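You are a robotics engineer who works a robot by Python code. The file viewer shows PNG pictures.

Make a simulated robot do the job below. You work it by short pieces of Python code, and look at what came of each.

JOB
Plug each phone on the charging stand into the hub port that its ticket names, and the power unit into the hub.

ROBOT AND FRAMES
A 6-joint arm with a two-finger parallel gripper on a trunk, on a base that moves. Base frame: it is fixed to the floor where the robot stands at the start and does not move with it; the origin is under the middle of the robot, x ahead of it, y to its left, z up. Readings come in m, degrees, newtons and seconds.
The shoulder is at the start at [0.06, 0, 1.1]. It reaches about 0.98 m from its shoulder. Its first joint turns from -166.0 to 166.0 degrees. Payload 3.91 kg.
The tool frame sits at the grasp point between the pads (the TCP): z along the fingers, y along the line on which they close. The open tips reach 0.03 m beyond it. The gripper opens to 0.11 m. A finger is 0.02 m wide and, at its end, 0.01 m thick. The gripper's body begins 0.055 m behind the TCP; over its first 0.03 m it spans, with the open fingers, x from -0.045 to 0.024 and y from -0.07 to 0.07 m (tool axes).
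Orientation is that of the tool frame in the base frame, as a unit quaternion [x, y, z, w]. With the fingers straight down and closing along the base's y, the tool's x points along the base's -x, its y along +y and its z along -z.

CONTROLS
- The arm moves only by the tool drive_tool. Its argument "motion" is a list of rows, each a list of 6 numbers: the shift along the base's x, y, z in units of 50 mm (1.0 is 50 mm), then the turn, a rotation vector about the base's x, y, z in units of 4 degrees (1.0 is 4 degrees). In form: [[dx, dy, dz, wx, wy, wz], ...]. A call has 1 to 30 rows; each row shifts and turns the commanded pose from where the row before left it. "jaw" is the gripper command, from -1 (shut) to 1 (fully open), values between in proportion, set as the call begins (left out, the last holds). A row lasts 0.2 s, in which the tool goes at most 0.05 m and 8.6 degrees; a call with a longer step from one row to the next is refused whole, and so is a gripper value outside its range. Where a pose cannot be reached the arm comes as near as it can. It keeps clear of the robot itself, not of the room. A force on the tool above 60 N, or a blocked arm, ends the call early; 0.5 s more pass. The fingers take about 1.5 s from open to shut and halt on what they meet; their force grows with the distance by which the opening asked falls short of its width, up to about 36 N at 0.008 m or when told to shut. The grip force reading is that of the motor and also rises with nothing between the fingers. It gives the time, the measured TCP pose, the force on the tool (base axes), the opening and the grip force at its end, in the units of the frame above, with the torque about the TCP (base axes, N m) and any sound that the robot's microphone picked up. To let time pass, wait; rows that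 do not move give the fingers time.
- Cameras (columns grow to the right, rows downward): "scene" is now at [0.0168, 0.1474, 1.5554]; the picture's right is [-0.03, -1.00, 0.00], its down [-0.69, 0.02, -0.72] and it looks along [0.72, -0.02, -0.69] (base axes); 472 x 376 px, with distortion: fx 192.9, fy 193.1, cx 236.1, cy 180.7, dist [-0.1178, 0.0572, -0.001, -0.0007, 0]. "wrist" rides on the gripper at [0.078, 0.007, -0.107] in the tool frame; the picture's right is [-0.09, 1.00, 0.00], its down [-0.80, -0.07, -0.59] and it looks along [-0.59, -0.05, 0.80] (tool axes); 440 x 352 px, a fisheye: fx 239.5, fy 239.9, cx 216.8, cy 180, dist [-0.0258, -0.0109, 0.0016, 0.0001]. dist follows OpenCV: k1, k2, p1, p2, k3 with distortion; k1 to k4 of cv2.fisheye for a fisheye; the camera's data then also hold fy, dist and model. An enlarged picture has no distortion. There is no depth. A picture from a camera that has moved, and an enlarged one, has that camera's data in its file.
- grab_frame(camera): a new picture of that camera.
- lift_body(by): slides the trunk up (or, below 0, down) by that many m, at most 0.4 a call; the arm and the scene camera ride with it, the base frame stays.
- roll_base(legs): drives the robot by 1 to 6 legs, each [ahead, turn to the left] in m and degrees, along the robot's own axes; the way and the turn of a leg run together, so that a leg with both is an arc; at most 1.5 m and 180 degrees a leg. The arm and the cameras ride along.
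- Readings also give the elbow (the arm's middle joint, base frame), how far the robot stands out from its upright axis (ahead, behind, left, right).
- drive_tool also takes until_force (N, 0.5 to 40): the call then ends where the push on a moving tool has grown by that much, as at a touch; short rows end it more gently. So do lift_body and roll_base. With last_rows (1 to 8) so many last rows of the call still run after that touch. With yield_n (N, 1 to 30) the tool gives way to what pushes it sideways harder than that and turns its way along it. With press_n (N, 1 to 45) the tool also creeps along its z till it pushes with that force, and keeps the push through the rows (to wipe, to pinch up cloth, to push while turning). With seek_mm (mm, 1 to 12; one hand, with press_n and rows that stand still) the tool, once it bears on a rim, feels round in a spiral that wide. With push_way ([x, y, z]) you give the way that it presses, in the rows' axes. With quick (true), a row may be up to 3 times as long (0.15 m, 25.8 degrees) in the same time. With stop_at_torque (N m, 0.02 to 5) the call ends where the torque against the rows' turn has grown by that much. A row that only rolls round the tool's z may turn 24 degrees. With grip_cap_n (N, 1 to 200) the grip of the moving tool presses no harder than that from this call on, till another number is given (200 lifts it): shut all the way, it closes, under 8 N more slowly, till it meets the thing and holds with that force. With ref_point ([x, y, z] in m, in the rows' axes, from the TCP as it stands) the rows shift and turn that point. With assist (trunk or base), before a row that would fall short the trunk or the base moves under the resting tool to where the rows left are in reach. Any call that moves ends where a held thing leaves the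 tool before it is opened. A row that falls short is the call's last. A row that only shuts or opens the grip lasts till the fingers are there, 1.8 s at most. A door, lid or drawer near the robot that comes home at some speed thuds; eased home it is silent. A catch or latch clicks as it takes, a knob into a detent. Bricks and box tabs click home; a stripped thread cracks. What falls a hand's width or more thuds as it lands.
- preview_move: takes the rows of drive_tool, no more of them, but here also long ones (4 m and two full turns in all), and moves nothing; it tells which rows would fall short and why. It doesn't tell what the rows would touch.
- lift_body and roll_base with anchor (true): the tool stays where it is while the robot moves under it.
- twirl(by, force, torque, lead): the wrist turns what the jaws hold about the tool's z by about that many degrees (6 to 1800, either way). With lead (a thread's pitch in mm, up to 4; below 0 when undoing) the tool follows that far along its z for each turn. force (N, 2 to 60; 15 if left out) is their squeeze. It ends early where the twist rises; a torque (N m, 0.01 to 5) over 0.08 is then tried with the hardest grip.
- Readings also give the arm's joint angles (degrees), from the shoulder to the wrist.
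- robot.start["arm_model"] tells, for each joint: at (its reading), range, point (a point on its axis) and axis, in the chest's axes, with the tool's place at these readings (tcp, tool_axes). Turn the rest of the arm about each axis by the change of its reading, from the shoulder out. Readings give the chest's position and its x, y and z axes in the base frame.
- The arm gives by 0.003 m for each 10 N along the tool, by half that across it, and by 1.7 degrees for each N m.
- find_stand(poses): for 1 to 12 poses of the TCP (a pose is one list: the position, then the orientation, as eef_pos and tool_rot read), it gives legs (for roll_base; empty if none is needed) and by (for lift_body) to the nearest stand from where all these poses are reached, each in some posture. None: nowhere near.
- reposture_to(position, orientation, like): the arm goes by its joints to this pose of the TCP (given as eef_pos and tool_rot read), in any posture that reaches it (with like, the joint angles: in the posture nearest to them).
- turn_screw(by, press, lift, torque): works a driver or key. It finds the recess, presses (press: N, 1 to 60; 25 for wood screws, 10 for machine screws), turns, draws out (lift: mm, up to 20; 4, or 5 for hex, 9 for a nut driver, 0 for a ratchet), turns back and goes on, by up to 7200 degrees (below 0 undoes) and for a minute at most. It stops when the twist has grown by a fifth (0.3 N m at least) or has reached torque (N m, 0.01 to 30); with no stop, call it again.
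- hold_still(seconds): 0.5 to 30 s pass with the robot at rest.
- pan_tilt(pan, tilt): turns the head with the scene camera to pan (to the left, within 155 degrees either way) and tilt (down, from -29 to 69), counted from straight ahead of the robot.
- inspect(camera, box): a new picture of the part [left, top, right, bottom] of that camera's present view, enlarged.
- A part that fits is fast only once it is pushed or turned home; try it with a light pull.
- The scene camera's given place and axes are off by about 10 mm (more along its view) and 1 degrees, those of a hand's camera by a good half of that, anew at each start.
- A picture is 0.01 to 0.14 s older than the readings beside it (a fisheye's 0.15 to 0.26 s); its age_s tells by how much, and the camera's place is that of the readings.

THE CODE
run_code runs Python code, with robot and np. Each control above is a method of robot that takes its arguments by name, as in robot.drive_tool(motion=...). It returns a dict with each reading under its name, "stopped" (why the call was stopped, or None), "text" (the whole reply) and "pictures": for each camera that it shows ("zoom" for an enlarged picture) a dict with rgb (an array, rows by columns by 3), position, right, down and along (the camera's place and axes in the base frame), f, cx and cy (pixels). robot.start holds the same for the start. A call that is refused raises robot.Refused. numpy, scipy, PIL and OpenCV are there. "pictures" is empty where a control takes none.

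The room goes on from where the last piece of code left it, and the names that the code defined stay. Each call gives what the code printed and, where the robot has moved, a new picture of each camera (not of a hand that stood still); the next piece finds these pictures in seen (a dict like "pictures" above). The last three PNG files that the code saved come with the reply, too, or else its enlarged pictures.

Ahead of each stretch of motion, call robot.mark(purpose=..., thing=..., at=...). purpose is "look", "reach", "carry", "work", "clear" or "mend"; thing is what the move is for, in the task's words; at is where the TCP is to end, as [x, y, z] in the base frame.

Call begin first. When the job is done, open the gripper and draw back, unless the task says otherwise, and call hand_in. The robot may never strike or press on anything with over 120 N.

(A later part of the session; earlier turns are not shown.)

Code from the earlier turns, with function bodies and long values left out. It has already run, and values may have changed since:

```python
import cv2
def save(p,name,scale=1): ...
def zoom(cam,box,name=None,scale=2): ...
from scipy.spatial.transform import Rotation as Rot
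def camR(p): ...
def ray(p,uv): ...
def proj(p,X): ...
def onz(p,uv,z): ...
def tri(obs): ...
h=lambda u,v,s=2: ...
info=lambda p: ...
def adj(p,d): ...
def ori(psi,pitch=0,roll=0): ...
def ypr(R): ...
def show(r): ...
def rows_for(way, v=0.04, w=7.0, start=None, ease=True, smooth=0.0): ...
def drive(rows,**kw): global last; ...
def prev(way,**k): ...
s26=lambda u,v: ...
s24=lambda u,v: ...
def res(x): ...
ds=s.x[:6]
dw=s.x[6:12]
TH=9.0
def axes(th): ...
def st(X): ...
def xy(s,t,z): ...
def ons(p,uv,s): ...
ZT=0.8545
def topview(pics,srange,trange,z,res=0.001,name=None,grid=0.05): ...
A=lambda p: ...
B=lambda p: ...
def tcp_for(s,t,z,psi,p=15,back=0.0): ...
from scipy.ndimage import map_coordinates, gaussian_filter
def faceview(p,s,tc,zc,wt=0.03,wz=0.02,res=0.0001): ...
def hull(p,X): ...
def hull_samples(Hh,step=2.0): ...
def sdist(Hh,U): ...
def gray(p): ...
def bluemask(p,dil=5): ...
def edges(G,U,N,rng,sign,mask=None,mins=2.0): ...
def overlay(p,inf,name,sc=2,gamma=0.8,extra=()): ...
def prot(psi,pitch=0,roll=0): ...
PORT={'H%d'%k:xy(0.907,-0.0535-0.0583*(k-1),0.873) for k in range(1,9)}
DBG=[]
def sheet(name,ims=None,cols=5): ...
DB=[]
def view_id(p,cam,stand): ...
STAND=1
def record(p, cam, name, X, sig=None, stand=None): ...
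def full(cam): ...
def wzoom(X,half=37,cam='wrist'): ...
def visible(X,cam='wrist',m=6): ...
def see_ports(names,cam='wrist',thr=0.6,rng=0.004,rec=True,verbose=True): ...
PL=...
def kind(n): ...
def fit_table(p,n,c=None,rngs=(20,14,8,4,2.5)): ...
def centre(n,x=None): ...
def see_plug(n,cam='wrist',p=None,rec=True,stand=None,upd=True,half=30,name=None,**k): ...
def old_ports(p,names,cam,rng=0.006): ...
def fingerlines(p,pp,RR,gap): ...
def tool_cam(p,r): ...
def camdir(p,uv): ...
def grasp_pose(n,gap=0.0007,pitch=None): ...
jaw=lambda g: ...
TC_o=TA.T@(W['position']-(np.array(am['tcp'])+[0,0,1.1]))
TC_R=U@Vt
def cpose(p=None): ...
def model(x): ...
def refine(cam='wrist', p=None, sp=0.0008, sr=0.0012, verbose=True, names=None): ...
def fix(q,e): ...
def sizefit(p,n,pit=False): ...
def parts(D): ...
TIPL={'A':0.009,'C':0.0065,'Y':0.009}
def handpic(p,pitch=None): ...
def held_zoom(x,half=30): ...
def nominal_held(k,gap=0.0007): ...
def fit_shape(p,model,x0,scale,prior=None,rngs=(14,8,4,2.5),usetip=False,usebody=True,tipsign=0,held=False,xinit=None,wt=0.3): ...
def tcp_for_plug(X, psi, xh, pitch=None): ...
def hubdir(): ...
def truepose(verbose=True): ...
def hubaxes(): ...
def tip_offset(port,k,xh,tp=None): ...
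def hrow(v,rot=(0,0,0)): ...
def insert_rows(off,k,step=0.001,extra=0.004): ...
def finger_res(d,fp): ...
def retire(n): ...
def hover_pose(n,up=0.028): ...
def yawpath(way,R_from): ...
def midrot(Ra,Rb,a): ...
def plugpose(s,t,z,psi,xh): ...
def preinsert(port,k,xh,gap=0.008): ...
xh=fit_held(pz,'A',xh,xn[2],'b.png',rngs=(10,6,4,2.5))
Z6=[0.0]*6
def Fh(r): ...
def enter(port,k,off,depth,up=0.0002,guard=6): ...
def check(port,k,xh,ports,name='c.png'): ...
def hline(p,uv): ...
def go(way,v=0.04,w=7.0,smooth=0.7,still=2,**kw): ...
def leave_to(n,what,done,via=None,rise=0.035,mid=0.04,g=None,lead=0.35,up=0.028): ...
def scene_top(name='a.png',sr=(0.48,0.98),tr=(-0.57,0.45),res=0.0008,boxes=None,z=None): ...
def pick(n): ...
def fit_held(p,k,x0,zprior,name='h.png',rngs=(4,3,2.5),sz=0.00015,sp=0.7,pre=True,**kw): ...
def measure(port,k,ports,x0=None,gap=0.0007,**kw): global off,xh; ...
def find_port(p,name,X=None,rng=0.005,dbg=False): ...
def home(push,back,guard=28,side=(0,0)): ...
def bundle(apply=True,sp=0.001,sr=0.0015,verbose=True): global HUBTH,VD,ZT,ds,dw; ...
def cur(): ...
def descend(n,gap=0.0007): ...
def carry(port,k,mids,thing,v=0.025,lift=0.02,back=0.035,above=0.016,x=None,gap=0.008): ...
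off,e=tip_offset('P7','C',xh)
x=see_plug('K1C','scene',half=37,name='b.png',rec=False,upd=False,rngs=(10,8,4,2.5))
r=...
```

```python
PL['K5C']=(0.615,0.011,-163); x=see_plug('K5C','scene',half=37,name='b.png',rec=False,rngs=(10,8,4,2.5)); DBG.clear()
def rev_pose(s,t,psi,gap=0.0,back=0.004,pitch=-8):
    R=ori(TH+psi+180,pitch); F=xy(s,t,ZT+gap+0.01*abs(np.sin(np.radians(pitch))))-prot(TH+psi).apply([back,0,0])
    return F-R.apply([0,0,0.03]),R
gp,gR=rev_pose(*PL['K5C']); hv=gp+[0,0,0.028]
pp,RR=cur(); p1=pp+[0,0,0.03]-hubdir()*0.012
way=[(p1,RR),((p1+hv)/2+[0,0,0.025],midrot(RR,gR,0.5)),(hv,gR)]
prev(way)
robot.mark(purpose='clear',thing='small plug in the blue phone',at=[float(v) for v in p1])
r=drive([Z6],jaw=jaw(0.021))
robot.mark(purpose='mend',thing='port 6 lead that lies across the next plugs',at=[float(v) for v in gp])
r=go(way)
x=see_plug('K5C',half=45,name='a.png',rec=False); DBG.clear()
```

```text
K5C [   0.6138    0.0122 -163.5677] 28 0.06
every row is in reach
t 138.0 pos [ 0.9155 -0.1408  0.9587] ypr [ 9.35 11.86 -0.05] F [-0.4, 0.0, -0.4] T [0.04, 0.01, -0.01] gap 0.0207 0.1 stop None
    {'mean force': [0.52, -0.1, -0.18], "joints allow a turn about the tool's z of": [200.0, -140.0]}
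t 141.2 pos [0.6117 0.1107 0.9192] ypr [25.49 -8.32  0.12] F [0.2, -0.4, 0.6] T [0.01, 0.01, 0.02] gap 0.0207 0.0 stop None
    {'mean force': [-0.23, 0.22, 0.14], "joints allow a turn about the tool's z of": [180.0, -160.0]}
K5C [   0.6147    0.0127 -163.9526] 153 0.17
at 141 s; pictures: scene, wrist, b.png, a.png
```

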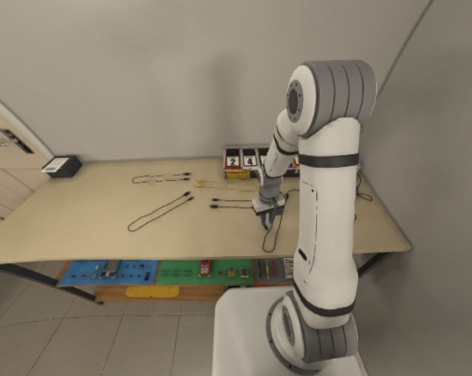

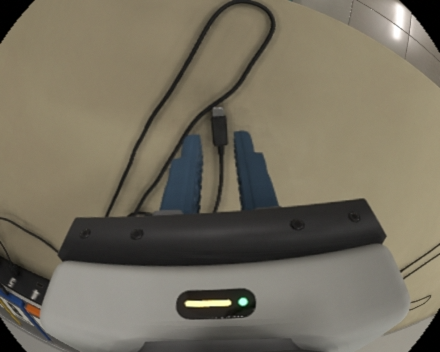

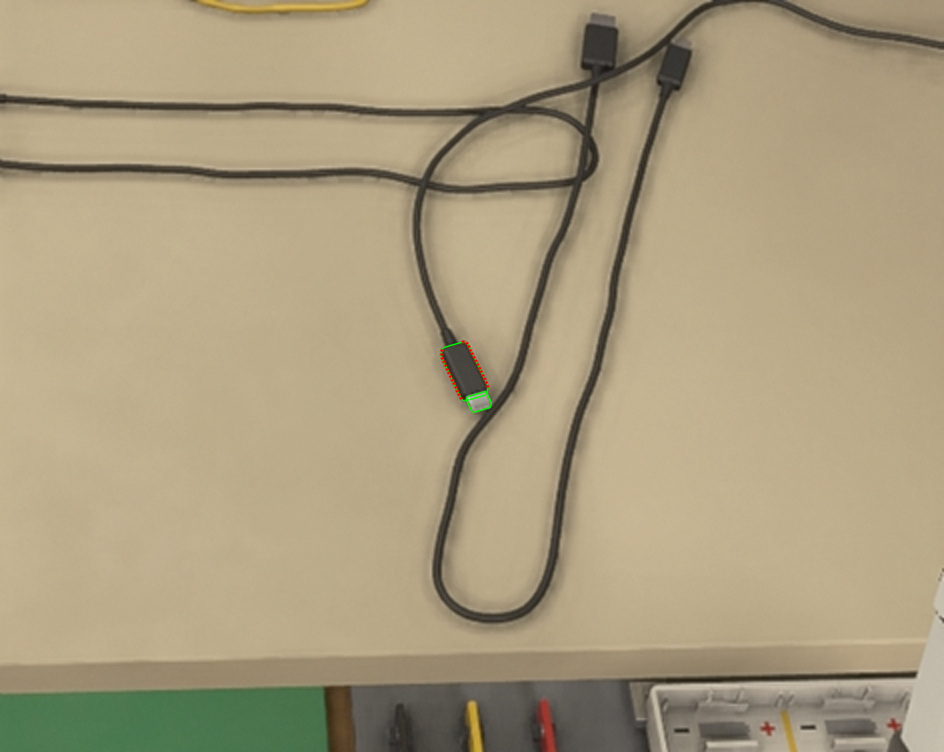

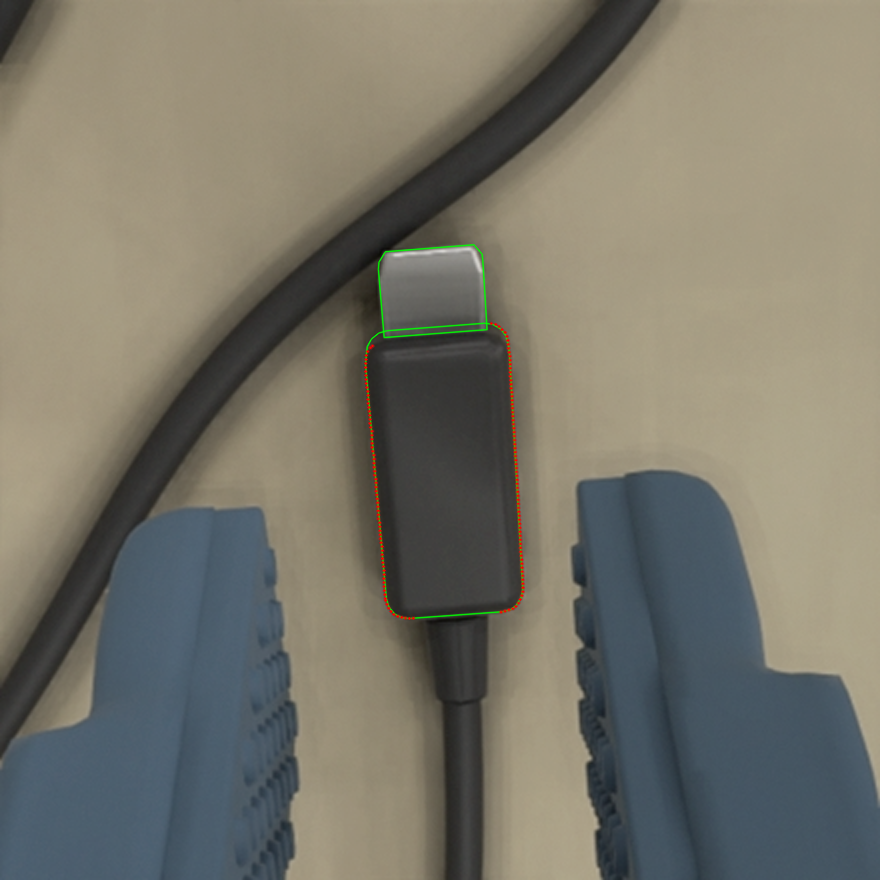

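```python
gp,gR=rev_pose(*PL['K5C'],back=0.006); a,b=cpose(); a[2]=cur()[0][2]
rows=rows_for([(gp+[0,0,0.0015],gR)],v=0.005,start=(a,b))+[[0,0,-0.0007/0.05,0,0,0]]*8+[[0,0,0.0007/0.05,0,0,0]]
r=drive(rows,until_force=2.0,last_rows=1); print(r['eef_pos'][2]-gp[2])
r=drive([Z6],jaw=-1)
if 0.0095<r['finger_gap']<0.0125:
    pp,RR=cur(); dz=pp[2]-gp[2]
    def rp(s,t,hh,psi):
        p,R=rev_pose(s,t,psi,back=0.006); return p+[0,0,hh+dz],R
    way=[rp(0.63,0.0,0.06,-164),rp(0.68,-0.10,0.22,-160),rp(0.69,-0.21,0.27,-150),rp(0.62,-0.23,0.17,-135),rp(0.575,-0.28,0.07,-110),rp(0.565,-0.36,0.012,-95),rp(0.565,-0.37,0.001,-95)]
    prev(way,v=0.03)
    robot.mark(purpose='mend',thing='port 6 lead, laid clear of the next plugs',at=[float(v) for v in way[-1][0]])
    r=go(way,v=0.03,still=1)
    scene_top()
```

```text
t 144.6 pos [0.613  0.1137 0.892 ] ypr [25.01 -7.99  0.01] F [-0.4, -0.1, -0.9] T [0.0, 0.04, -0.02] gap 0.0207 0.1 stop None
    {"joints allow a turn about the tool's z of": [180.0, -160.0], 'a touch in row 12; it went on from row 16': ''}
0.00041551752008284204
t 145.3 pos [0.6131 0.1138 0.8918] ypr [25.01 -7.99  0.01] F [-0.4, 0.2, -0.2] T [0.0, 0.01, -0.02] gap 0.0107 36.5 stop None
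    {'mean force': [0.07, -0.3, -0.04], "joints allow a turn about the tool's z of": [180.0, -160.0]}
every row is in reach
t 151.1 pos [ 0.6155 -0.2668  0.8922] ypr [93.88 -7.96 -0.22] F [0.2, -0.1, -0.2] T [0.05, -0.04, 0.02] gap 0.0107 35.9 stop None
    {"joints allow a turn about the tool's z of": [280.0, -60.0]}
at 151 s; pictures: scene, wrist, a.png
```

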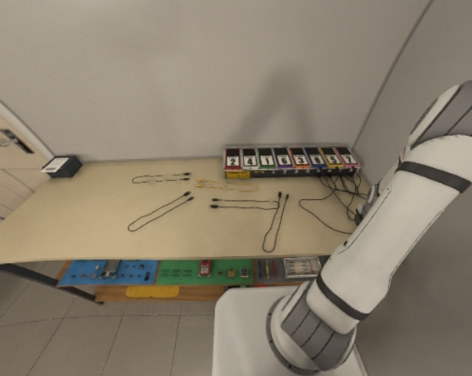

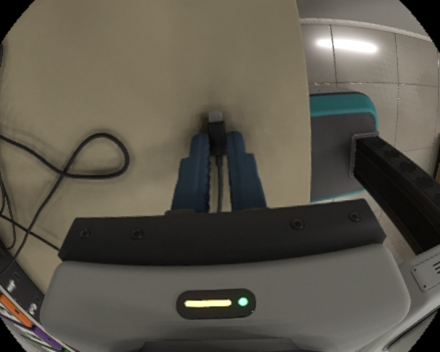

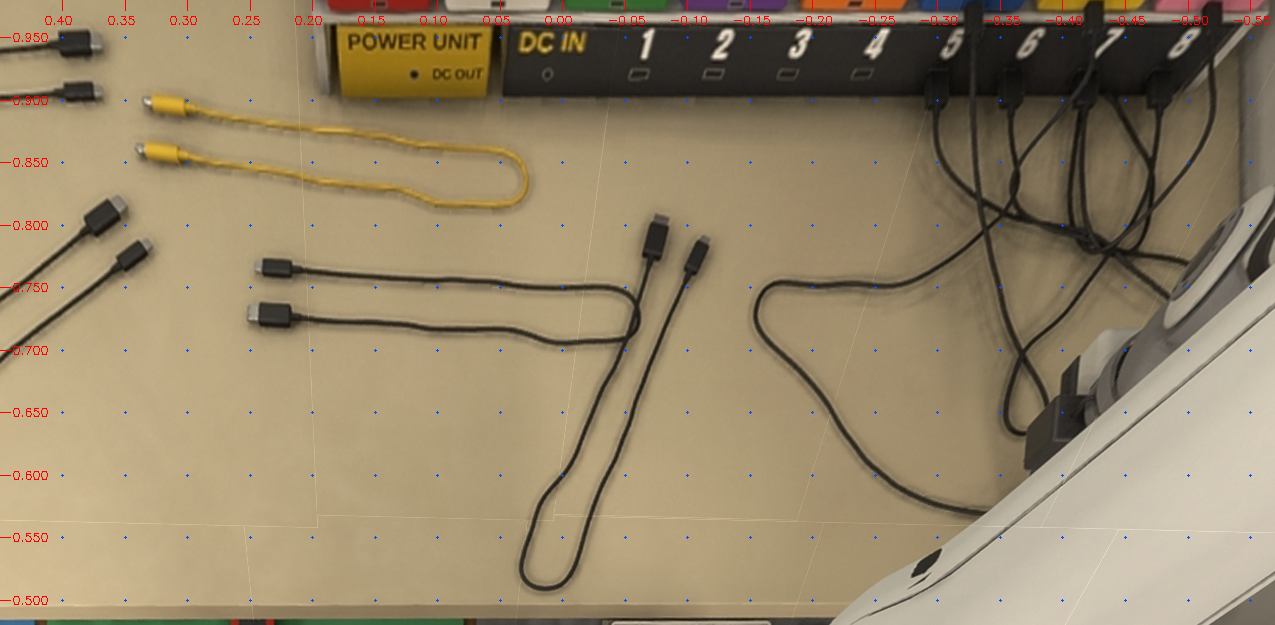

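```python
PL['K5C']=(0.565,-0.37,-95)
x=see_plug('K4C','scene',half=37,rec=False,rngs=(10,8,4,2.5)); x=see_plug('K4A','scene',half=37,rec=False,rngs=(10,8,4,2.5)); DBG.clear()
pp,RR=cur(); hv,hR=hover_pose('K4C'); p1=pp+[0,0,0.03]
way=[(p1,RR),((p1+hv)/2+[0,0,0.02],midrot(RR,hR,0.5)),(hv,hR)]
robot.mark(purpose='clear',thing='small plug of the port 6 lead',at=[float(v) for v in p1])
r=drive([Z6],jaw=jaw(0.024))
robot.mark(purpose='reach',thing='small plug of the lead for the white phone',at=[float(v) for v in grasp_pose('K4C')[0]])
r=go(way,w=8.0)
see_plug('K4C',half=37,name='b.png',rec=False); DBG.clear()
```

```text
K4C [  0.7737  -0.1068 -25.2967] 18 0.05
K4A [  0.7863  -0.0736 -14.4266] 24 0.04
t 151.9 pos [ 0.6157 -0.2666  0.8922] ypr [93.88 -8.04 -0.3 ] F [-0.3, 0.2, 0.0] T [-0.01, 0.02, 0.01] gap 0.0238 0.0 stop None
    {'mean force': [-0.22, -0.18, -0.07], "joints allow a turn about the tool's z of": [280.0, -60.0]}
t 155.6 pos [0.766  0.0221 0.9215] ypr [-13.39  11.9    0.01] F [0.0, 0.0, -0.7] T [-0.04, -0.02, -0.01] gap 0.0238 0.0 stop None
    {'mean force': [-0.32, 0.0, -0.3], "joints allow a turn about the tool's z of": [150.0, -190.0]}
K4C [  0.7737  -0.1051 -24.9611] 172 0.41
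at 156 s; pictures: scene, wrist, b.png
```

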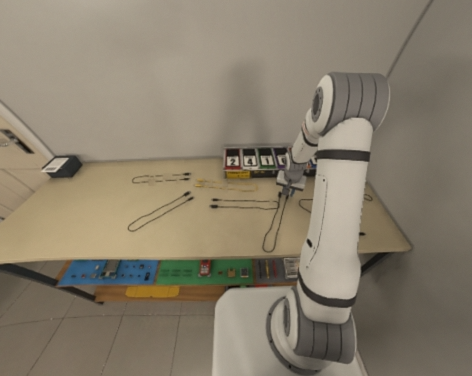

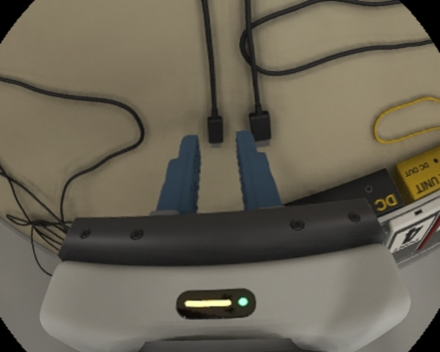

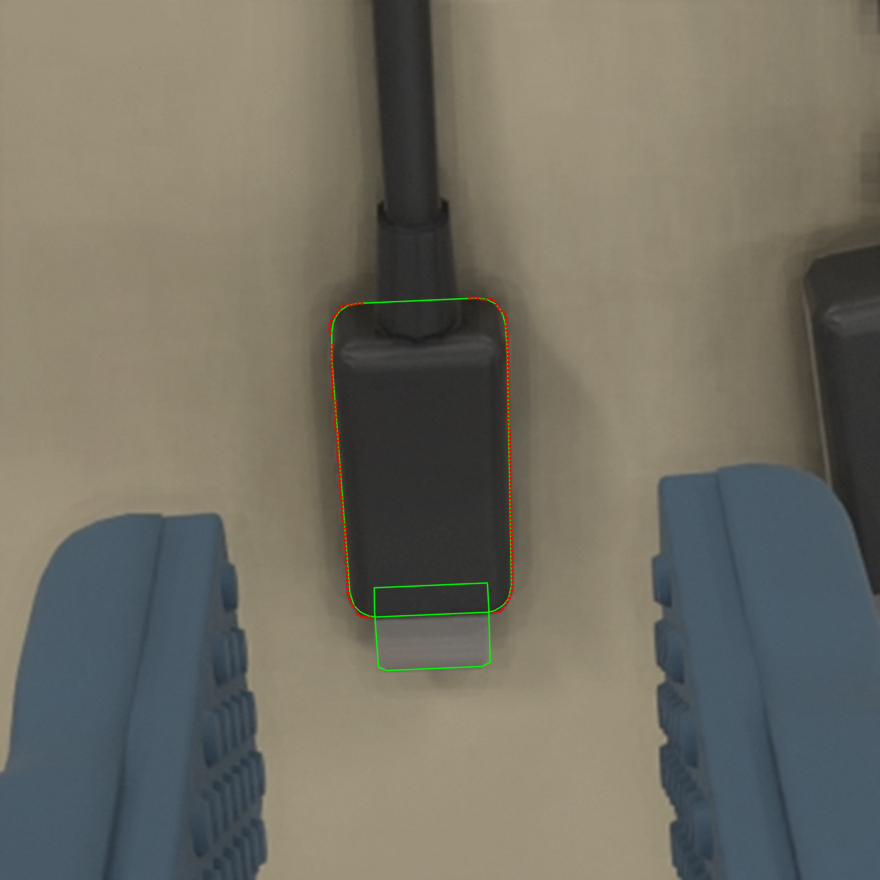

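```python
def aim(n,half=37,name='b.png',**k):
    x=see_plug(n,half=half,name=name,rec=False,upd=False,**k); DBG.clear(); PL[n]=tuple(x); return x
aim('K4C',name=None)
r=pick('K4C')
if 0.0095<r['finger_gap']<0.0125:
    r=carry('P2','C',[(0.795,-0.06,0.94,0),(0.825,0.04,0.945,5)],'small plug to the white phone (ticket 4)',lift=0.045,back=0.025,above=0.004,gap=0.009)
    measure('P2','C',['P1','P2','P3','P4','DCO','DCI','H1','H2'])
```

```text
K4C [  0.7737  -0.1051 -24.9837] 171 0.39
t 158.9 pos [0.7721 0.0185 0.8922] ypr [-16.07  11.82   0.05] F [0.1, -0.3, 0.4] T [0.0, 0.02, 0.02] gap 0.0238 0.1 stop None
    {"joints allow a turn about the tool's z of": [140.0, -200.0], 'a touch in row 12; it went on from row 17': ''}
height over touch (mm): cam 0.82 reading 0.29
t 159.7 pos [0.7723 0.0185 0.8921] ypr [-16.07  11.82   0.05] F [0.5, 0.1, -0.7] T [0.01, -0.01, 0.0] gap 0.0108 35.8 stop None
    {'mean force': [-0.41, 0.29, 0.49], "joints allow a turn about the tool's z of": [140.0, -200.0]}
t 163.0 pos [0.8472 0.1954 0.9594] ypr [ 8.62 12.35  0.34] F [0.1, 0.3, -0.3] T [0.01, -0.02, 0.0] gap 0.0108 35.4 stop None
    {'mean force': [0.32, 0.05, -0.16], "joints allow a turn about the tool's z of": [160.0, -180.0]}
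P1 [-1.13  3.89] 0.95; P2 [0.36 3.74] 0.88; P3 [2.91 3.59] 0.81; 
held [ 19.73   0.04 -28.62] [ 0.03 -0.04 -0.11] 131 0.23
view fix [-3.04 -0.11 -0.81 -4.29  0.57 -2.77] res [-1.4  0.1  5.1 -0.3 -1.8  0.2]
tip rel port (fwd,left,up) mm [-9.57  0.69  0.44] ypr [-0.46  0.4  -0.05]
at 163 s; pictures: scene, wrist, a.png, b.png
```

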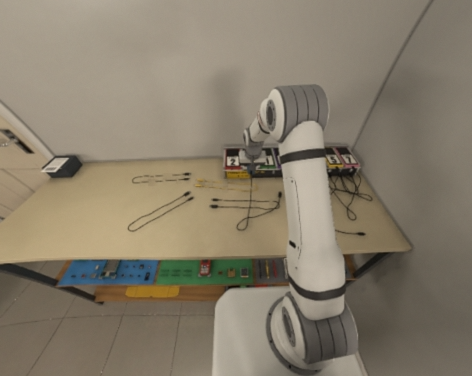

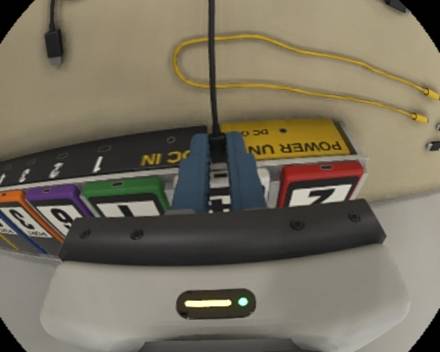

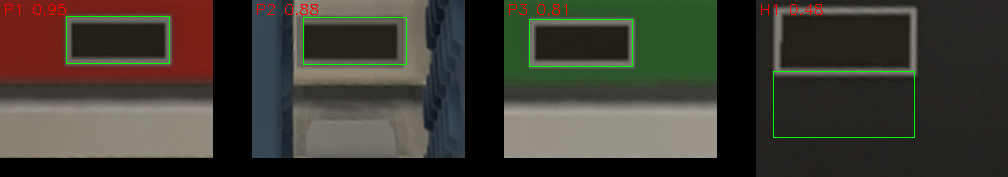

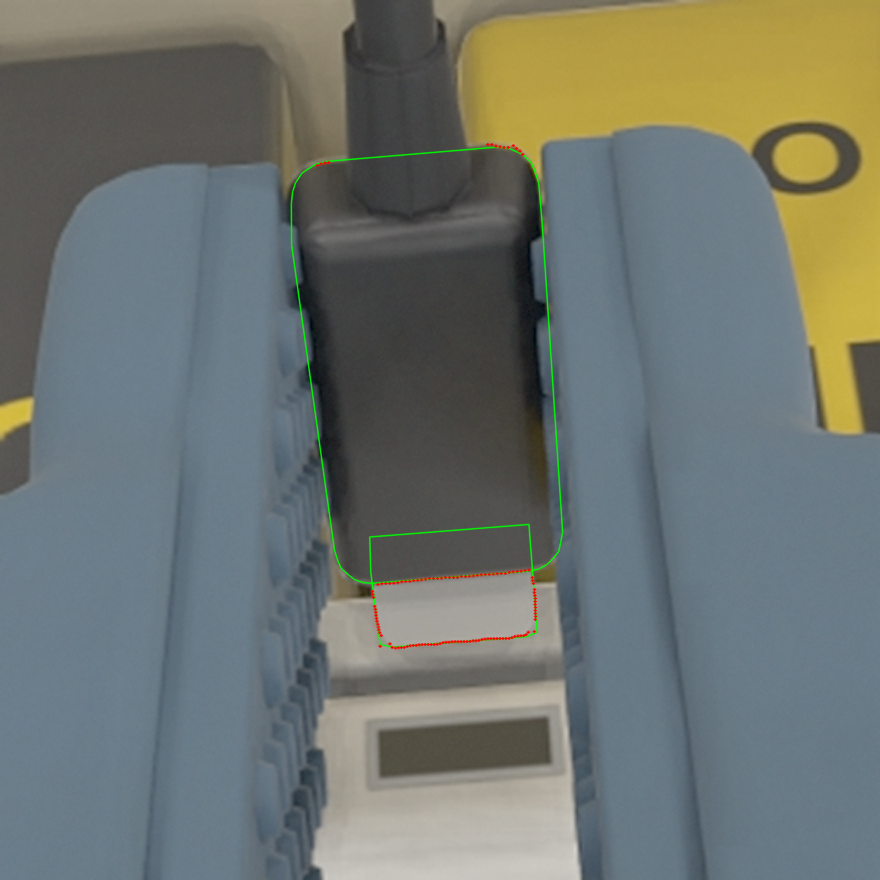

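```python
HOLE={'H':(0.0134,0.0059),'P':(0.0096,0.0040)}
def edge_refine(p,name,Y,dbg=True):
    if name[0]=='D': return Y
    s,t,z=st(Y); w,hh=HOLE[name[0]]; res=0.00005
    im,tt,zz=faceview(p,s,t,z,w+0.005,hh+0.005,res); g=gaussian_filter(im.astype(float).mean(2),2); out=[];info=[]
    for ax,size,oth,co,c0 in((1,w,hh,tt,t),(0,hh,w,zz,z)):
        oc=(zz-z) if ax==1 else (tt-t)
        m=((oc<0)&(oc>-oth*0.35)) if (ax==1 and name[0]=='H') else (np.abs(oc)<oth*0.3)
        pr=g[m].mean(0) if ax==1 else g[:,m].mean(1); gr=np.gradient(pr); e=[]
        for sg in(1,-1):   # sg=1: side of larger coordinate (small index)
            k=np.where(np.abs(co-(c0+sg*size/2))<0.0008)[0]; v=-sg*gr[k]; j=v.argmax(); ww=np.clip(v-v[j]*0.5,0,None); e.append(((co[k]*ww).sum()/max(ww.sum(),1e-9),v[j]))
        sep=e[0][0]-e[1][0]; info.append(round(sep*1000,2))
        if abs(sep-size)<0.0003: out.append((e[0][0]+e[1][0])/2)
        else: out.append(e[0][0]-size/2 if e[0][1]>e[1][1] else e[1][0]+size/2)
    if dbg:
        f=lambda a,b:(int((tt[0]-a)/res),int((zz[0]-b)/res)); cv2.rectangle(im,f(out[0]+w/2,out[1]+hh/2),f(out[0]-w/2,out[1]-hh/2),(0,255,0),1); cv2.putText(im,name+str(info).replace('np.float64',''),(3,14),0,0.5,(255,0,0),1); DBG.append(im)
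    return xy(s,out[0],out[1])
def see_ports(names,cam='wrist',thr=0.6,rng=0.007,rec=True,verbose=True):
    out={}; pics={n:wzoom(PORT[n],30,cam) for n in names if visible(PORT[n],cam)}; e=np.zeros(6); i=view_id(full(cam),cam,STAND)
    for ps in (0,1):
        DB[:]=[d for d in DB if not(d[0]==i and d[1] in PORT)]
        for n,p in pics.items():
            q0=adj(p,dw if cam=='wrist' else ds); q=fix(q0,e); Y,sc=find_port(q,n,rng=rng if ps==0 else 0.002,dbg=(ps==1 and n[0]=='D'))
            if Y is not None and sc>(0.75 if ps==0 else thr):
                if ps==1: Y=edge_refine(q,n,Y)
                record(p,cam,n,q0['position']+ray(q0,proj(q,Y))); out[n]=Y
                if verbose and ps==1: print(n,(st(Y)-st(PORT[n]))[1:].round(5)*1000,round(sc,2),end='; ')
        if ps==0: e=refine(cam,verbose=False,sp=0.0015,sr=0.002)
    print(); return out
def truepose(verbose=True):
    F=full('wrist'); e=refine(verbose=verbose,sp=0.0015,sr=0.002); q=fix(B(F),e); U,_,Vt=np.linalg.svd(camR(q)); Rc=U@Vt
    Rt=Rc@(TC_R@Rot.from_rotvec(dw[3:]).as_matrix()).T; return q['position']-Rt@(TC_o+TC_R@dw[:3]),Rot.from_matrix(Rt)
_sheet=sheet
def sheet(name,ims=None,cols=5): 
    if ims or DBG: _sheet(name,ims,min(cols,4))
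measure('P2','C',['P1','P2','P3','P4','DCO','DCI','H1','H2','H3'])
```

```text
P1 [0.13 0.11] 0.96; P2 [ 0.17 -0.11] 0.9; P3 [ 0.17 -0.23] 0.89; P4 [-0.06 -0.37] 0.86; DCO [ 0.01 -0.  ] 0.98; DCI [ 0.03 -0.13] 0.77; H1 [ 0.04 -0.06] 0.92; H2 [ 0.02 -0.15] 0.93; H3 [-0.45 -0.38] 0.93; 
held [ 19.73   0.05 -28.62] [ 0.03 -0.04 -0.1 ] 132 0.21
view fix [-2.95 -0.99 -0.64 -2.6   1.24  0.57] res [-1.6 -1.4 -0.2  0.4 -1.1  0.9 -0.9  1.5  1.   0.4  1.6  0.1  0.7 -1.2 -0.4 -0.8  0.6 -0. ]
tip rel port (fwd,left,up) mm [-9.65  0.44  0.54] ypr [-0.28  0.38  0.06]
at 163 s; pictures: a.png, b.png
```

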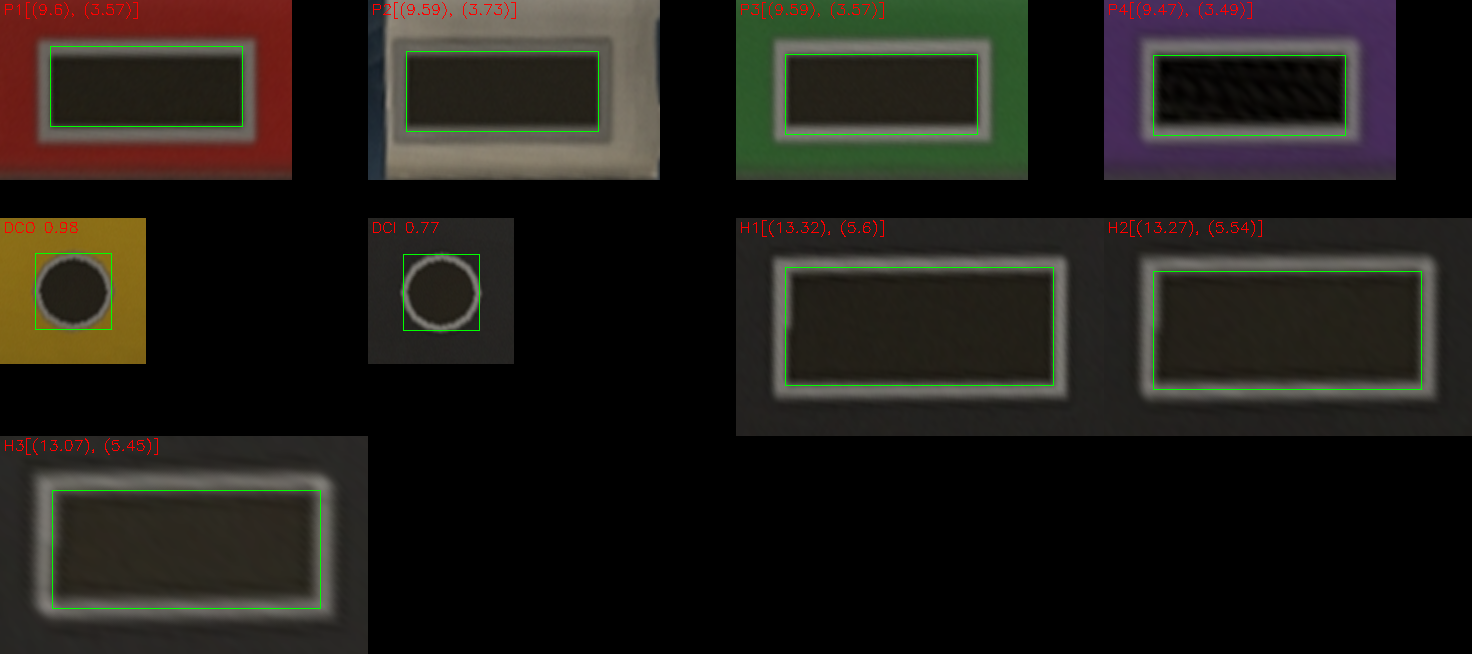

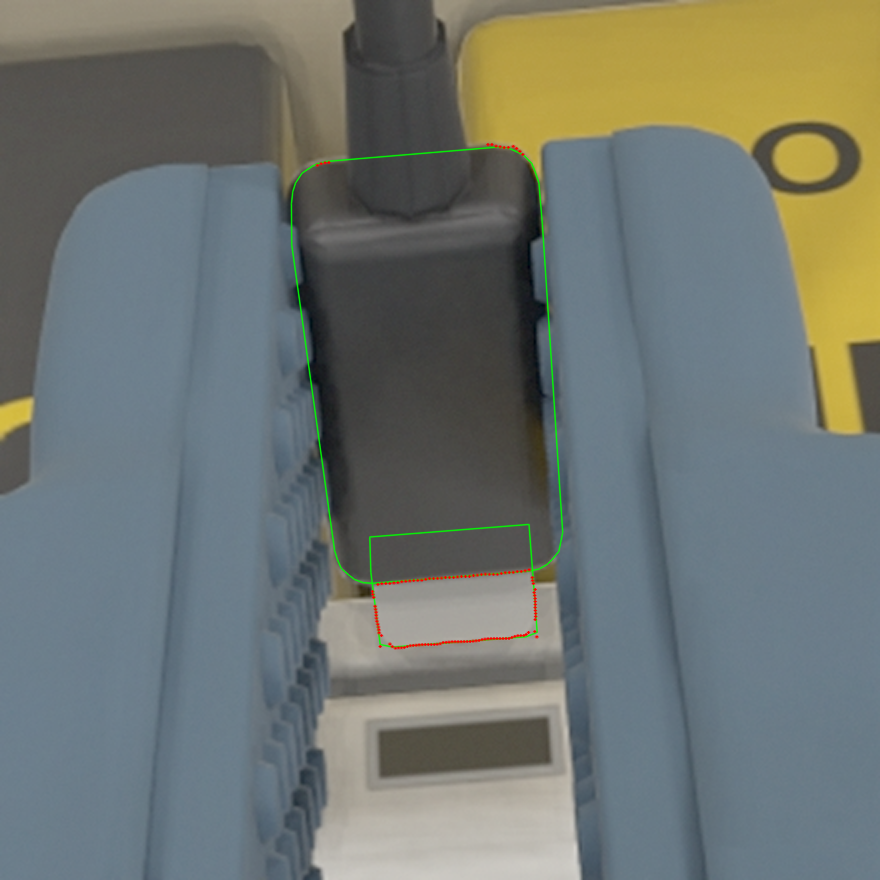

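```python
HOLE={'H':(0.0133,0.0056),'P':(0.00955,0.00362)}
measure('P2','C',['P1','P2','P3','P4','DCO','DCI','H1','H2','H3'])
r=enter('P2','C',off,0.003,guard=7,up=-0.0002)
if not r['stopped']:
    r=home(0.010,0.0074,guard=20)
    check('P2','C',xh,['P1','P3','P4','DCO','DCI','H1','H2'])
    scene_top()
```

```text
P1 [ 0.12 -0.11] 0.96; P2 [ 0.17 -0.08] 0.9; P3 [ 0.17 -0.01] 0.89; P4 [-0.06 -0.11] 0.86; DCO [ 0.01 -0.  ] 0.98; DCI [ 0.03 -0.13] 0.77; H1 [ 0.04 -0.06] 0.92; H2 [0.03 0.03] 0.93; H3 [-0.29 -0.15] 0.93; 
held [ 19.73   0.04 -28.62] [ 0.03 -0.03 -0.1 ] 131 0.21
view fix [-2.99 -1.04 -0.72 -1.79  0.89  0.16] res [-0.6  0.1 -0.2 -0.  -0.4 -0.5 -0.1  0.8  0.5 -0.4  1.   0.5  0.  -0.1 -0.3 -0.7 -0.   0.4]
tip rel port (fwd,left,up) mm [-9.65  0.44  0.52] ypr [-0.3   0.41  0.1 ]
t 164.7 pos [0.8572 0.1948 0.9569] ypr [ 8.75 12.23  0.22] F [-3.1, -0.6, 1.4] T [-0.03, 0.09, 0.02] gap 0.0108 35.8 stop None
    {"joints allow a turn about the tool's z of": [160.0, -180.0]}
  F [-3.2 -0.1  1.4]
t 168.0 pos [0.8619 0.1961 0.9568] ypr [ 8.63 12.34  0.22] F [0.6, 2.4, 1.8] T [0.02, -0.03, 0.02] gap 0.0108 36.2 stop None
    {'mean force': [1.05, 0.61, 0.16], "joints allow a turn about the tool's z of": [160.0, -180.0], 'heard': 'snap'}
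  F [1.1 0.4 0.2] heard snap

view fix [-1.31  0.13  0.17 -2.49 -1.09 -1.59] res [-0.   0.2  0.4 -0.1 -1.3 -0.4 -0.3 -0.5  0.4  0.3  0.3  0.3 -0.1  0.3]
tip rel port (fwd,left,up) mm [ 7.06 -0.29  0.11] ypr [-0.26  0.28  0.11]
at 168 s; pictures: scene, wrist, b.png, c.png, a.png
```

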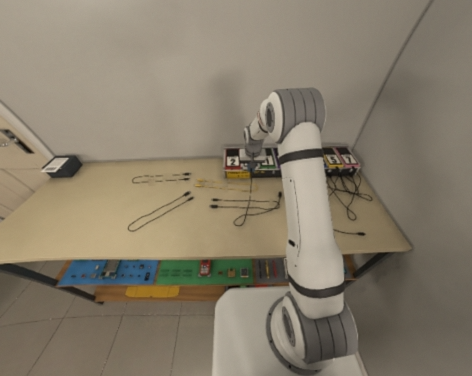

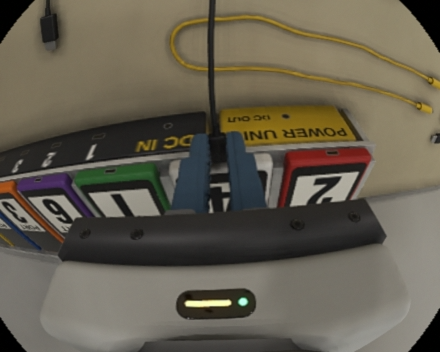

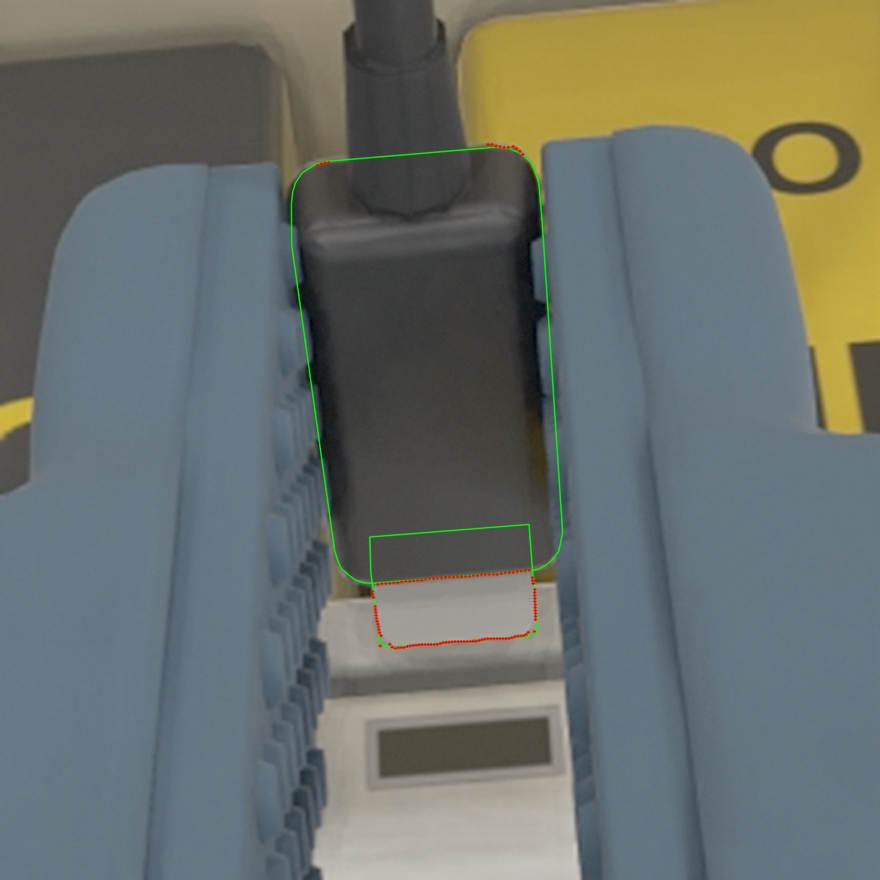

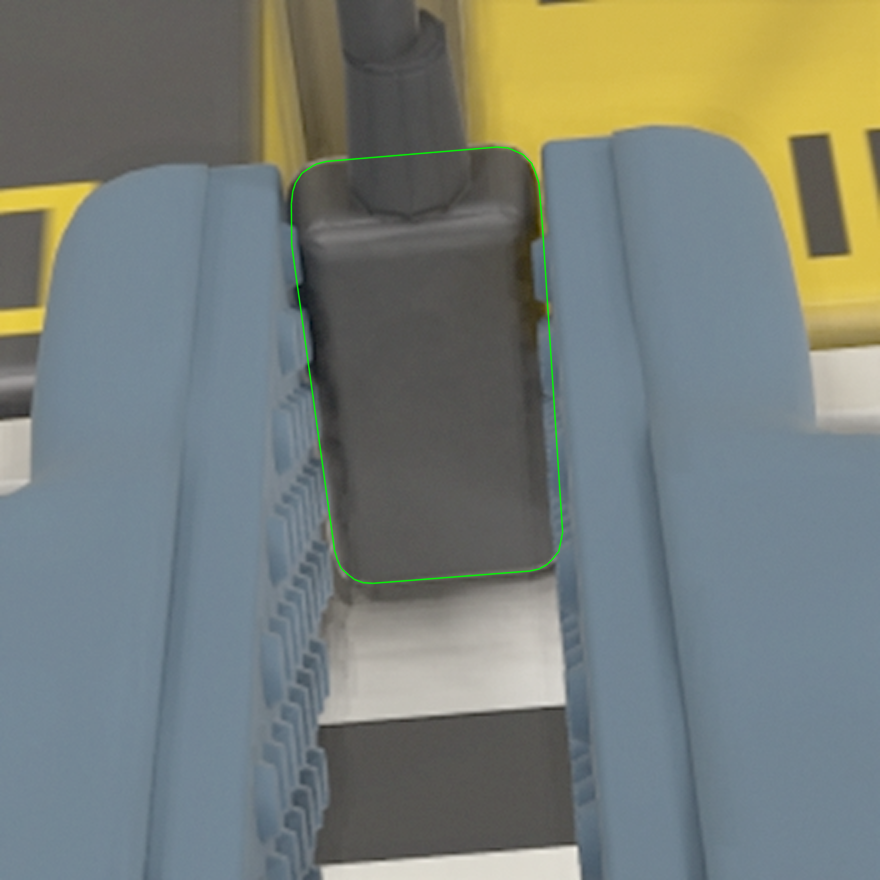

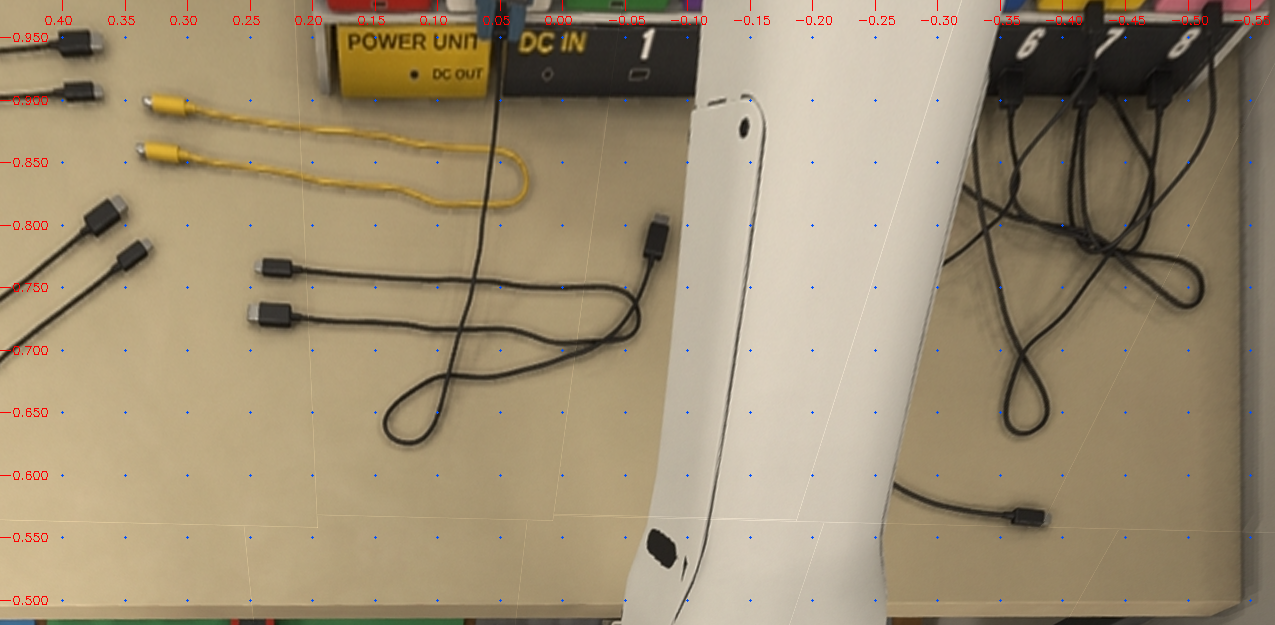

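```python
aim('K4A',name=None,rngs=(30,20,14,8,4,2.5))
pp,RR=cur(); hv,hR=hover_pose('K4A')
r=leave_to('K4A','large plug of the white phone lead, for hub port 4','small plug in the white phone',rise=0.022,via=[((pp+hv)/2+[0,0,0.03],midrot(RR,hR,0.5))])
if r: aim('K4A')
```

```text
K4A [  0.7866  -0.0726 -11.6195] 95 0.19
t 168.7 pos [0.8629 0.1962 0.9554] ypr [ 8.73 12.12  0.34] F [0.8, 0.7, -0.3] T [-0.03, 0.0, -0.02] gap 0.0279 0.1 stop None
    {'mean force': [0.83, 0.52, 0.02], "joints allow a turn about the tool's z of": [160.0, -180.0]}
t 170.8 pos [0.7741 0.0519 0.9216] ypr [-2.54 11.95  0.04] F [0.3, -0.6, 0.2] T [0.0, 0.03, -0.03] gap 0.0279 0.1 stop None
    {'mean force': [-0.01, -0.27, -0.17], "joints allow a turn about the tool's z of": [160.0, -180.0]}
[5.2, 32.4, 0.0, 116.0, -4.0, 19.7, 10.3]
K4A [  0.7862  -0.0724 -13.8601] 199 0.3
at 171 s; pictures: scene, wrist, b.png
```

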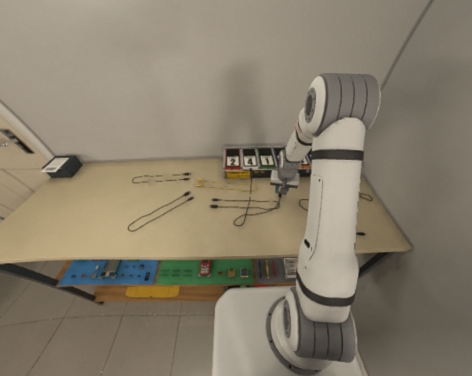

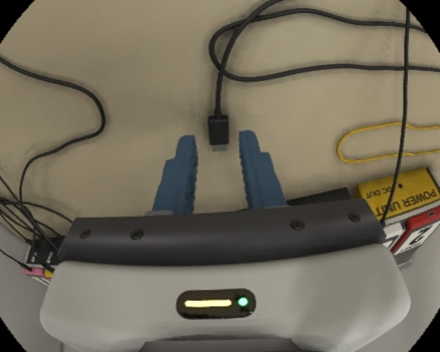

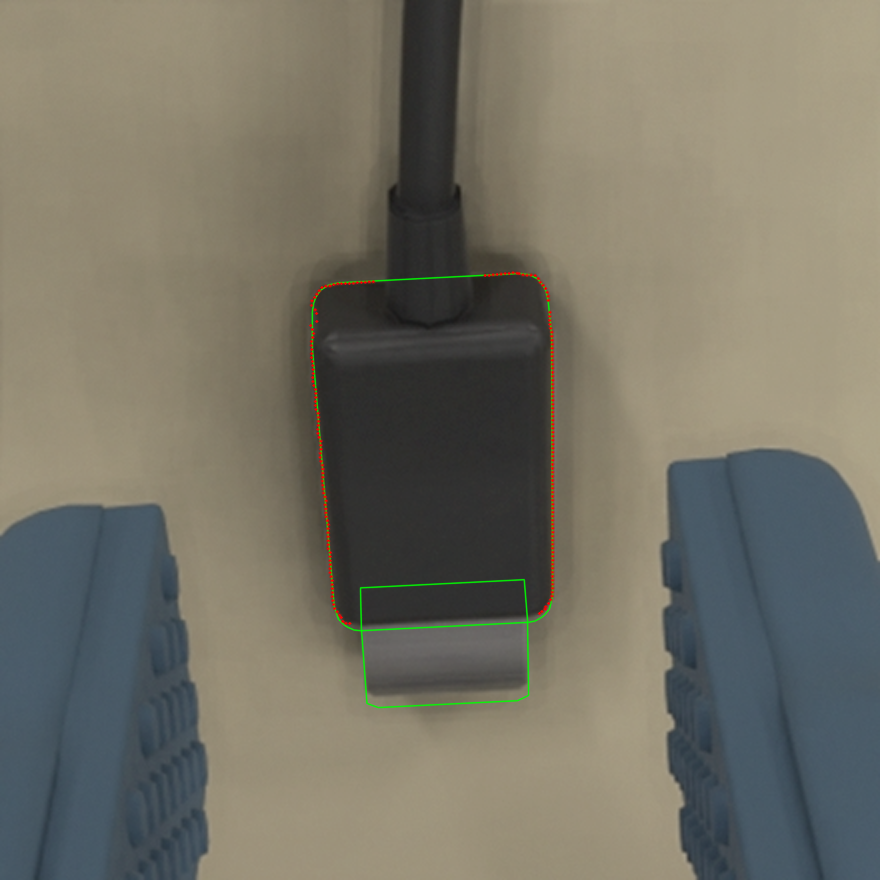

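```python
r=pick('K4A')
if 0.0135<r['finger_gap']<0.0165:
    xn=nominal_held('A'); x0=xn.copy(); x0[4]=-1.2
    r=carry('H4','A',[(0.815,-0.19,0.9,-10)],'large plug to hub port 4',gap=0.009,back=0.025,above=0.012,x=x0)
    x0[4]=-2
    measure('H4','A',['H1','H2','H3','H4','P3','P4','P5'],x0=x0,sp=2.0)
```

```text
t 174.2 pos [0.7799 0.0526 0.8923] ypr [-4.95 11.95 -0.06] F [-0.1, 0.6, -1.0] T [0.01, -0.03, 0.0] gap 0.0279 0.0 stop None
    {"joints allow a turn about the tool's z of": [150.0, -190.0], 'a touch in row 13; it went on from row 17': ''}
height over touch (mm): cam 0.76 reading 0.39
t 175.0 pos [0.7801 0.0526 0.8921] ypr [-4.95 11.95 -0.06] F [0.6, -0.5, 0.4] T [0.01, 0.01, 0.0] gap 0.0147 35.7 stop None
    {'mean force': [0.04, 0.02, 0.05], "joints allow a turn about the tool's z of": [150.0, -190.0]}
t 177.7 pos [ 0.8886 -0.0924  0.9076] ypr [ 8.79 12.54 -0.16] F [-0.3, 0.9, -0.7] T [0.0, -0.03, 0.01] gap 0.0147 36.2 stop None
    {'mean force': [0.13, -0.06, -0.15], "joints allow a turn about the tool's z of": [200.0, -140.0]}
H1 [ 0.01 -0.09] 0.92; H2 [0.03 0.04] 0.9; H3 [ 0.03 -0.07] 0.89; H4 [ 0.04 -0.01] 0.84; 
held [ 20.15  -0.06 -28.13] [ 0.07 -1.83 -0.1 ] 214 0.19
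view fix [-0.73 -0.92  0.27  0.33  0.17 -0.02] res [ 0.4  0.4 -0.4 -0.9  0.2  0.6 -0.1 -0.2]
tip rel port (fwd,left,up) mm [-9.97 -0.39  0.87] ypr [-0.22 -1.28 -0.33]
at 178 s; pictures: scene, wrist, a.png, b.png
```

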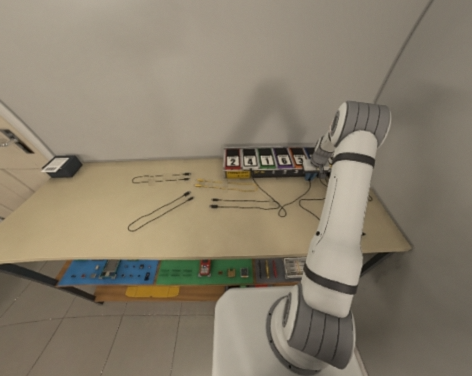

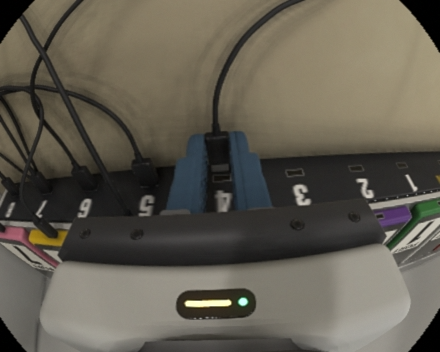

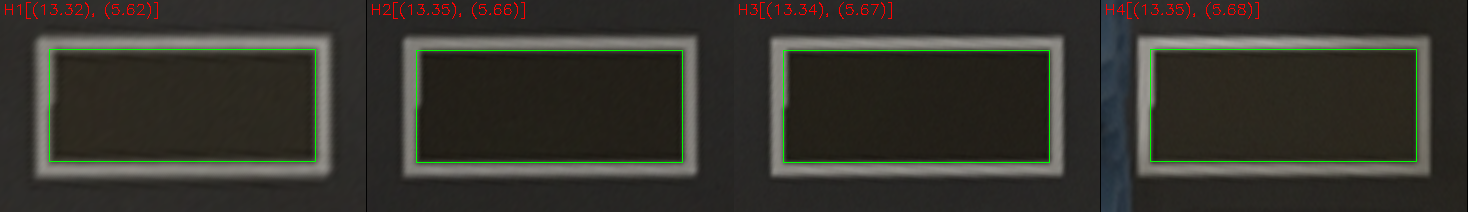

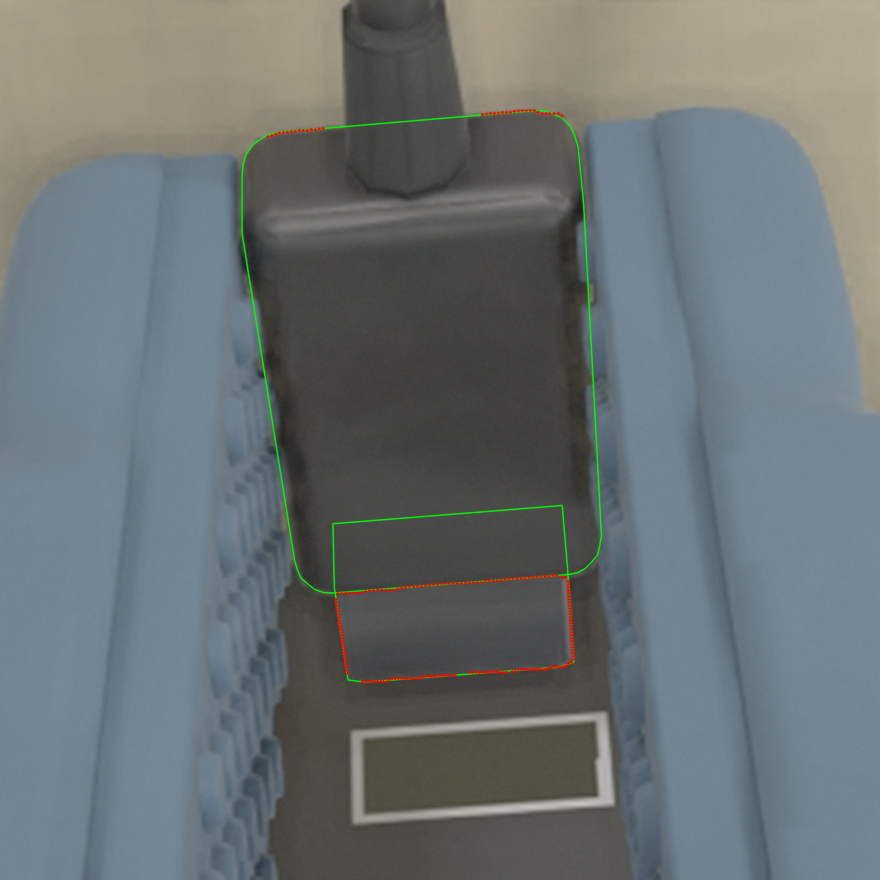

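```python
def enter(port,k,off,depth,up=0.0002,guard=6,dpitch=0.0):
    rot=-np.radians(dpitch)*hubaxes()[1]; rt=hubaxes().T@(xh[:3]+[TIPL[k],0,0]); comp=-hubaxes()@np.cross(rot,rt); rr=np.degrees(rot)/4
    d=-off[0]-0.0015; c=np.array([0,-off[1],up-off[2]])+comp
    rows=[hrow(c*0.7+[d*0.4,0,0],rr*0.7),hrow(c*0.3+[d*0.35,0,0],rr*0.3),hrow([d*0.25,0,0])]
    n=int(np.ceil((0.0015+depth)/0.0012)); rows+=[hrow([(0.0015+depth)/n,0,0])]*n
    robot.mark(purpose='work',thing=('large plug into hub port '+port[1] if port[0]=='H' else 'small plug into the %s phone'%['red','white','green','purple','orange','blue','yellow','pink'][int(port[1])-1] if port[0]=='P' else 'power plug into '+{'DCI':'DC IN of the hub','DCO':'DC OUT of the power unit'}[port]),at=[float(v) for v in cur()[0]+hubaxes().T@(np.array([TIPL[k],0,0])-off)])
    r=drive(rows,until_force=guard); print('  F',Fh(r)); return r
r=enter('H4','A',off,0.004,guard=8,up=-0.0001,dpitch=1.3)
if not r['stopped']:
    r=home(0.011,0.0074)
    check('H4','A',xh,['H1','H2','H3','P3','P4'])
    scene_top()
```

```text
t 179.6 pos [ 0.9004 -0.0881  0.9072] ypr [ 9.04 13.46 -0.26] F [-4.1, -0.2, 0.8] T [0.01, 0.12, -0.04] gap 0.0147 35.7 stop None
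    {"joints allow a turn about the tool's z of": [200.0, -140.0]}
  F [-4.1  0.5  0.8]
t 182.8 pos [ 0.9071 -0.0877  0.9078] ypr [ 9.16 13.94 -0.19] F [1.7, 1.1, -0.2] T [0.01, -0.06, 0.01] gap 0.0147 36.3 stop None
    {'mean force': [1.39, 0.11, 0.25], "joints allow a turn about the tool's z of": [200.0, -140.0], 'heard': 'snap'}
  F [ 1.4 -0.1  0.2] heard snap

view fix [-0.26  0.13  0.07 -0.08 -0.82  0.79] res [ 0.1  0.   0.2  0.2 -0.2  0.2  0.  -0.4]
tip rel port (fwd,left,up) mm [ 9.23 -0.2   0.1 ] ypr [ 0.01  0.1  -0.38]
at 183 s; pictures: scene, wrist, c.png, a.png
```

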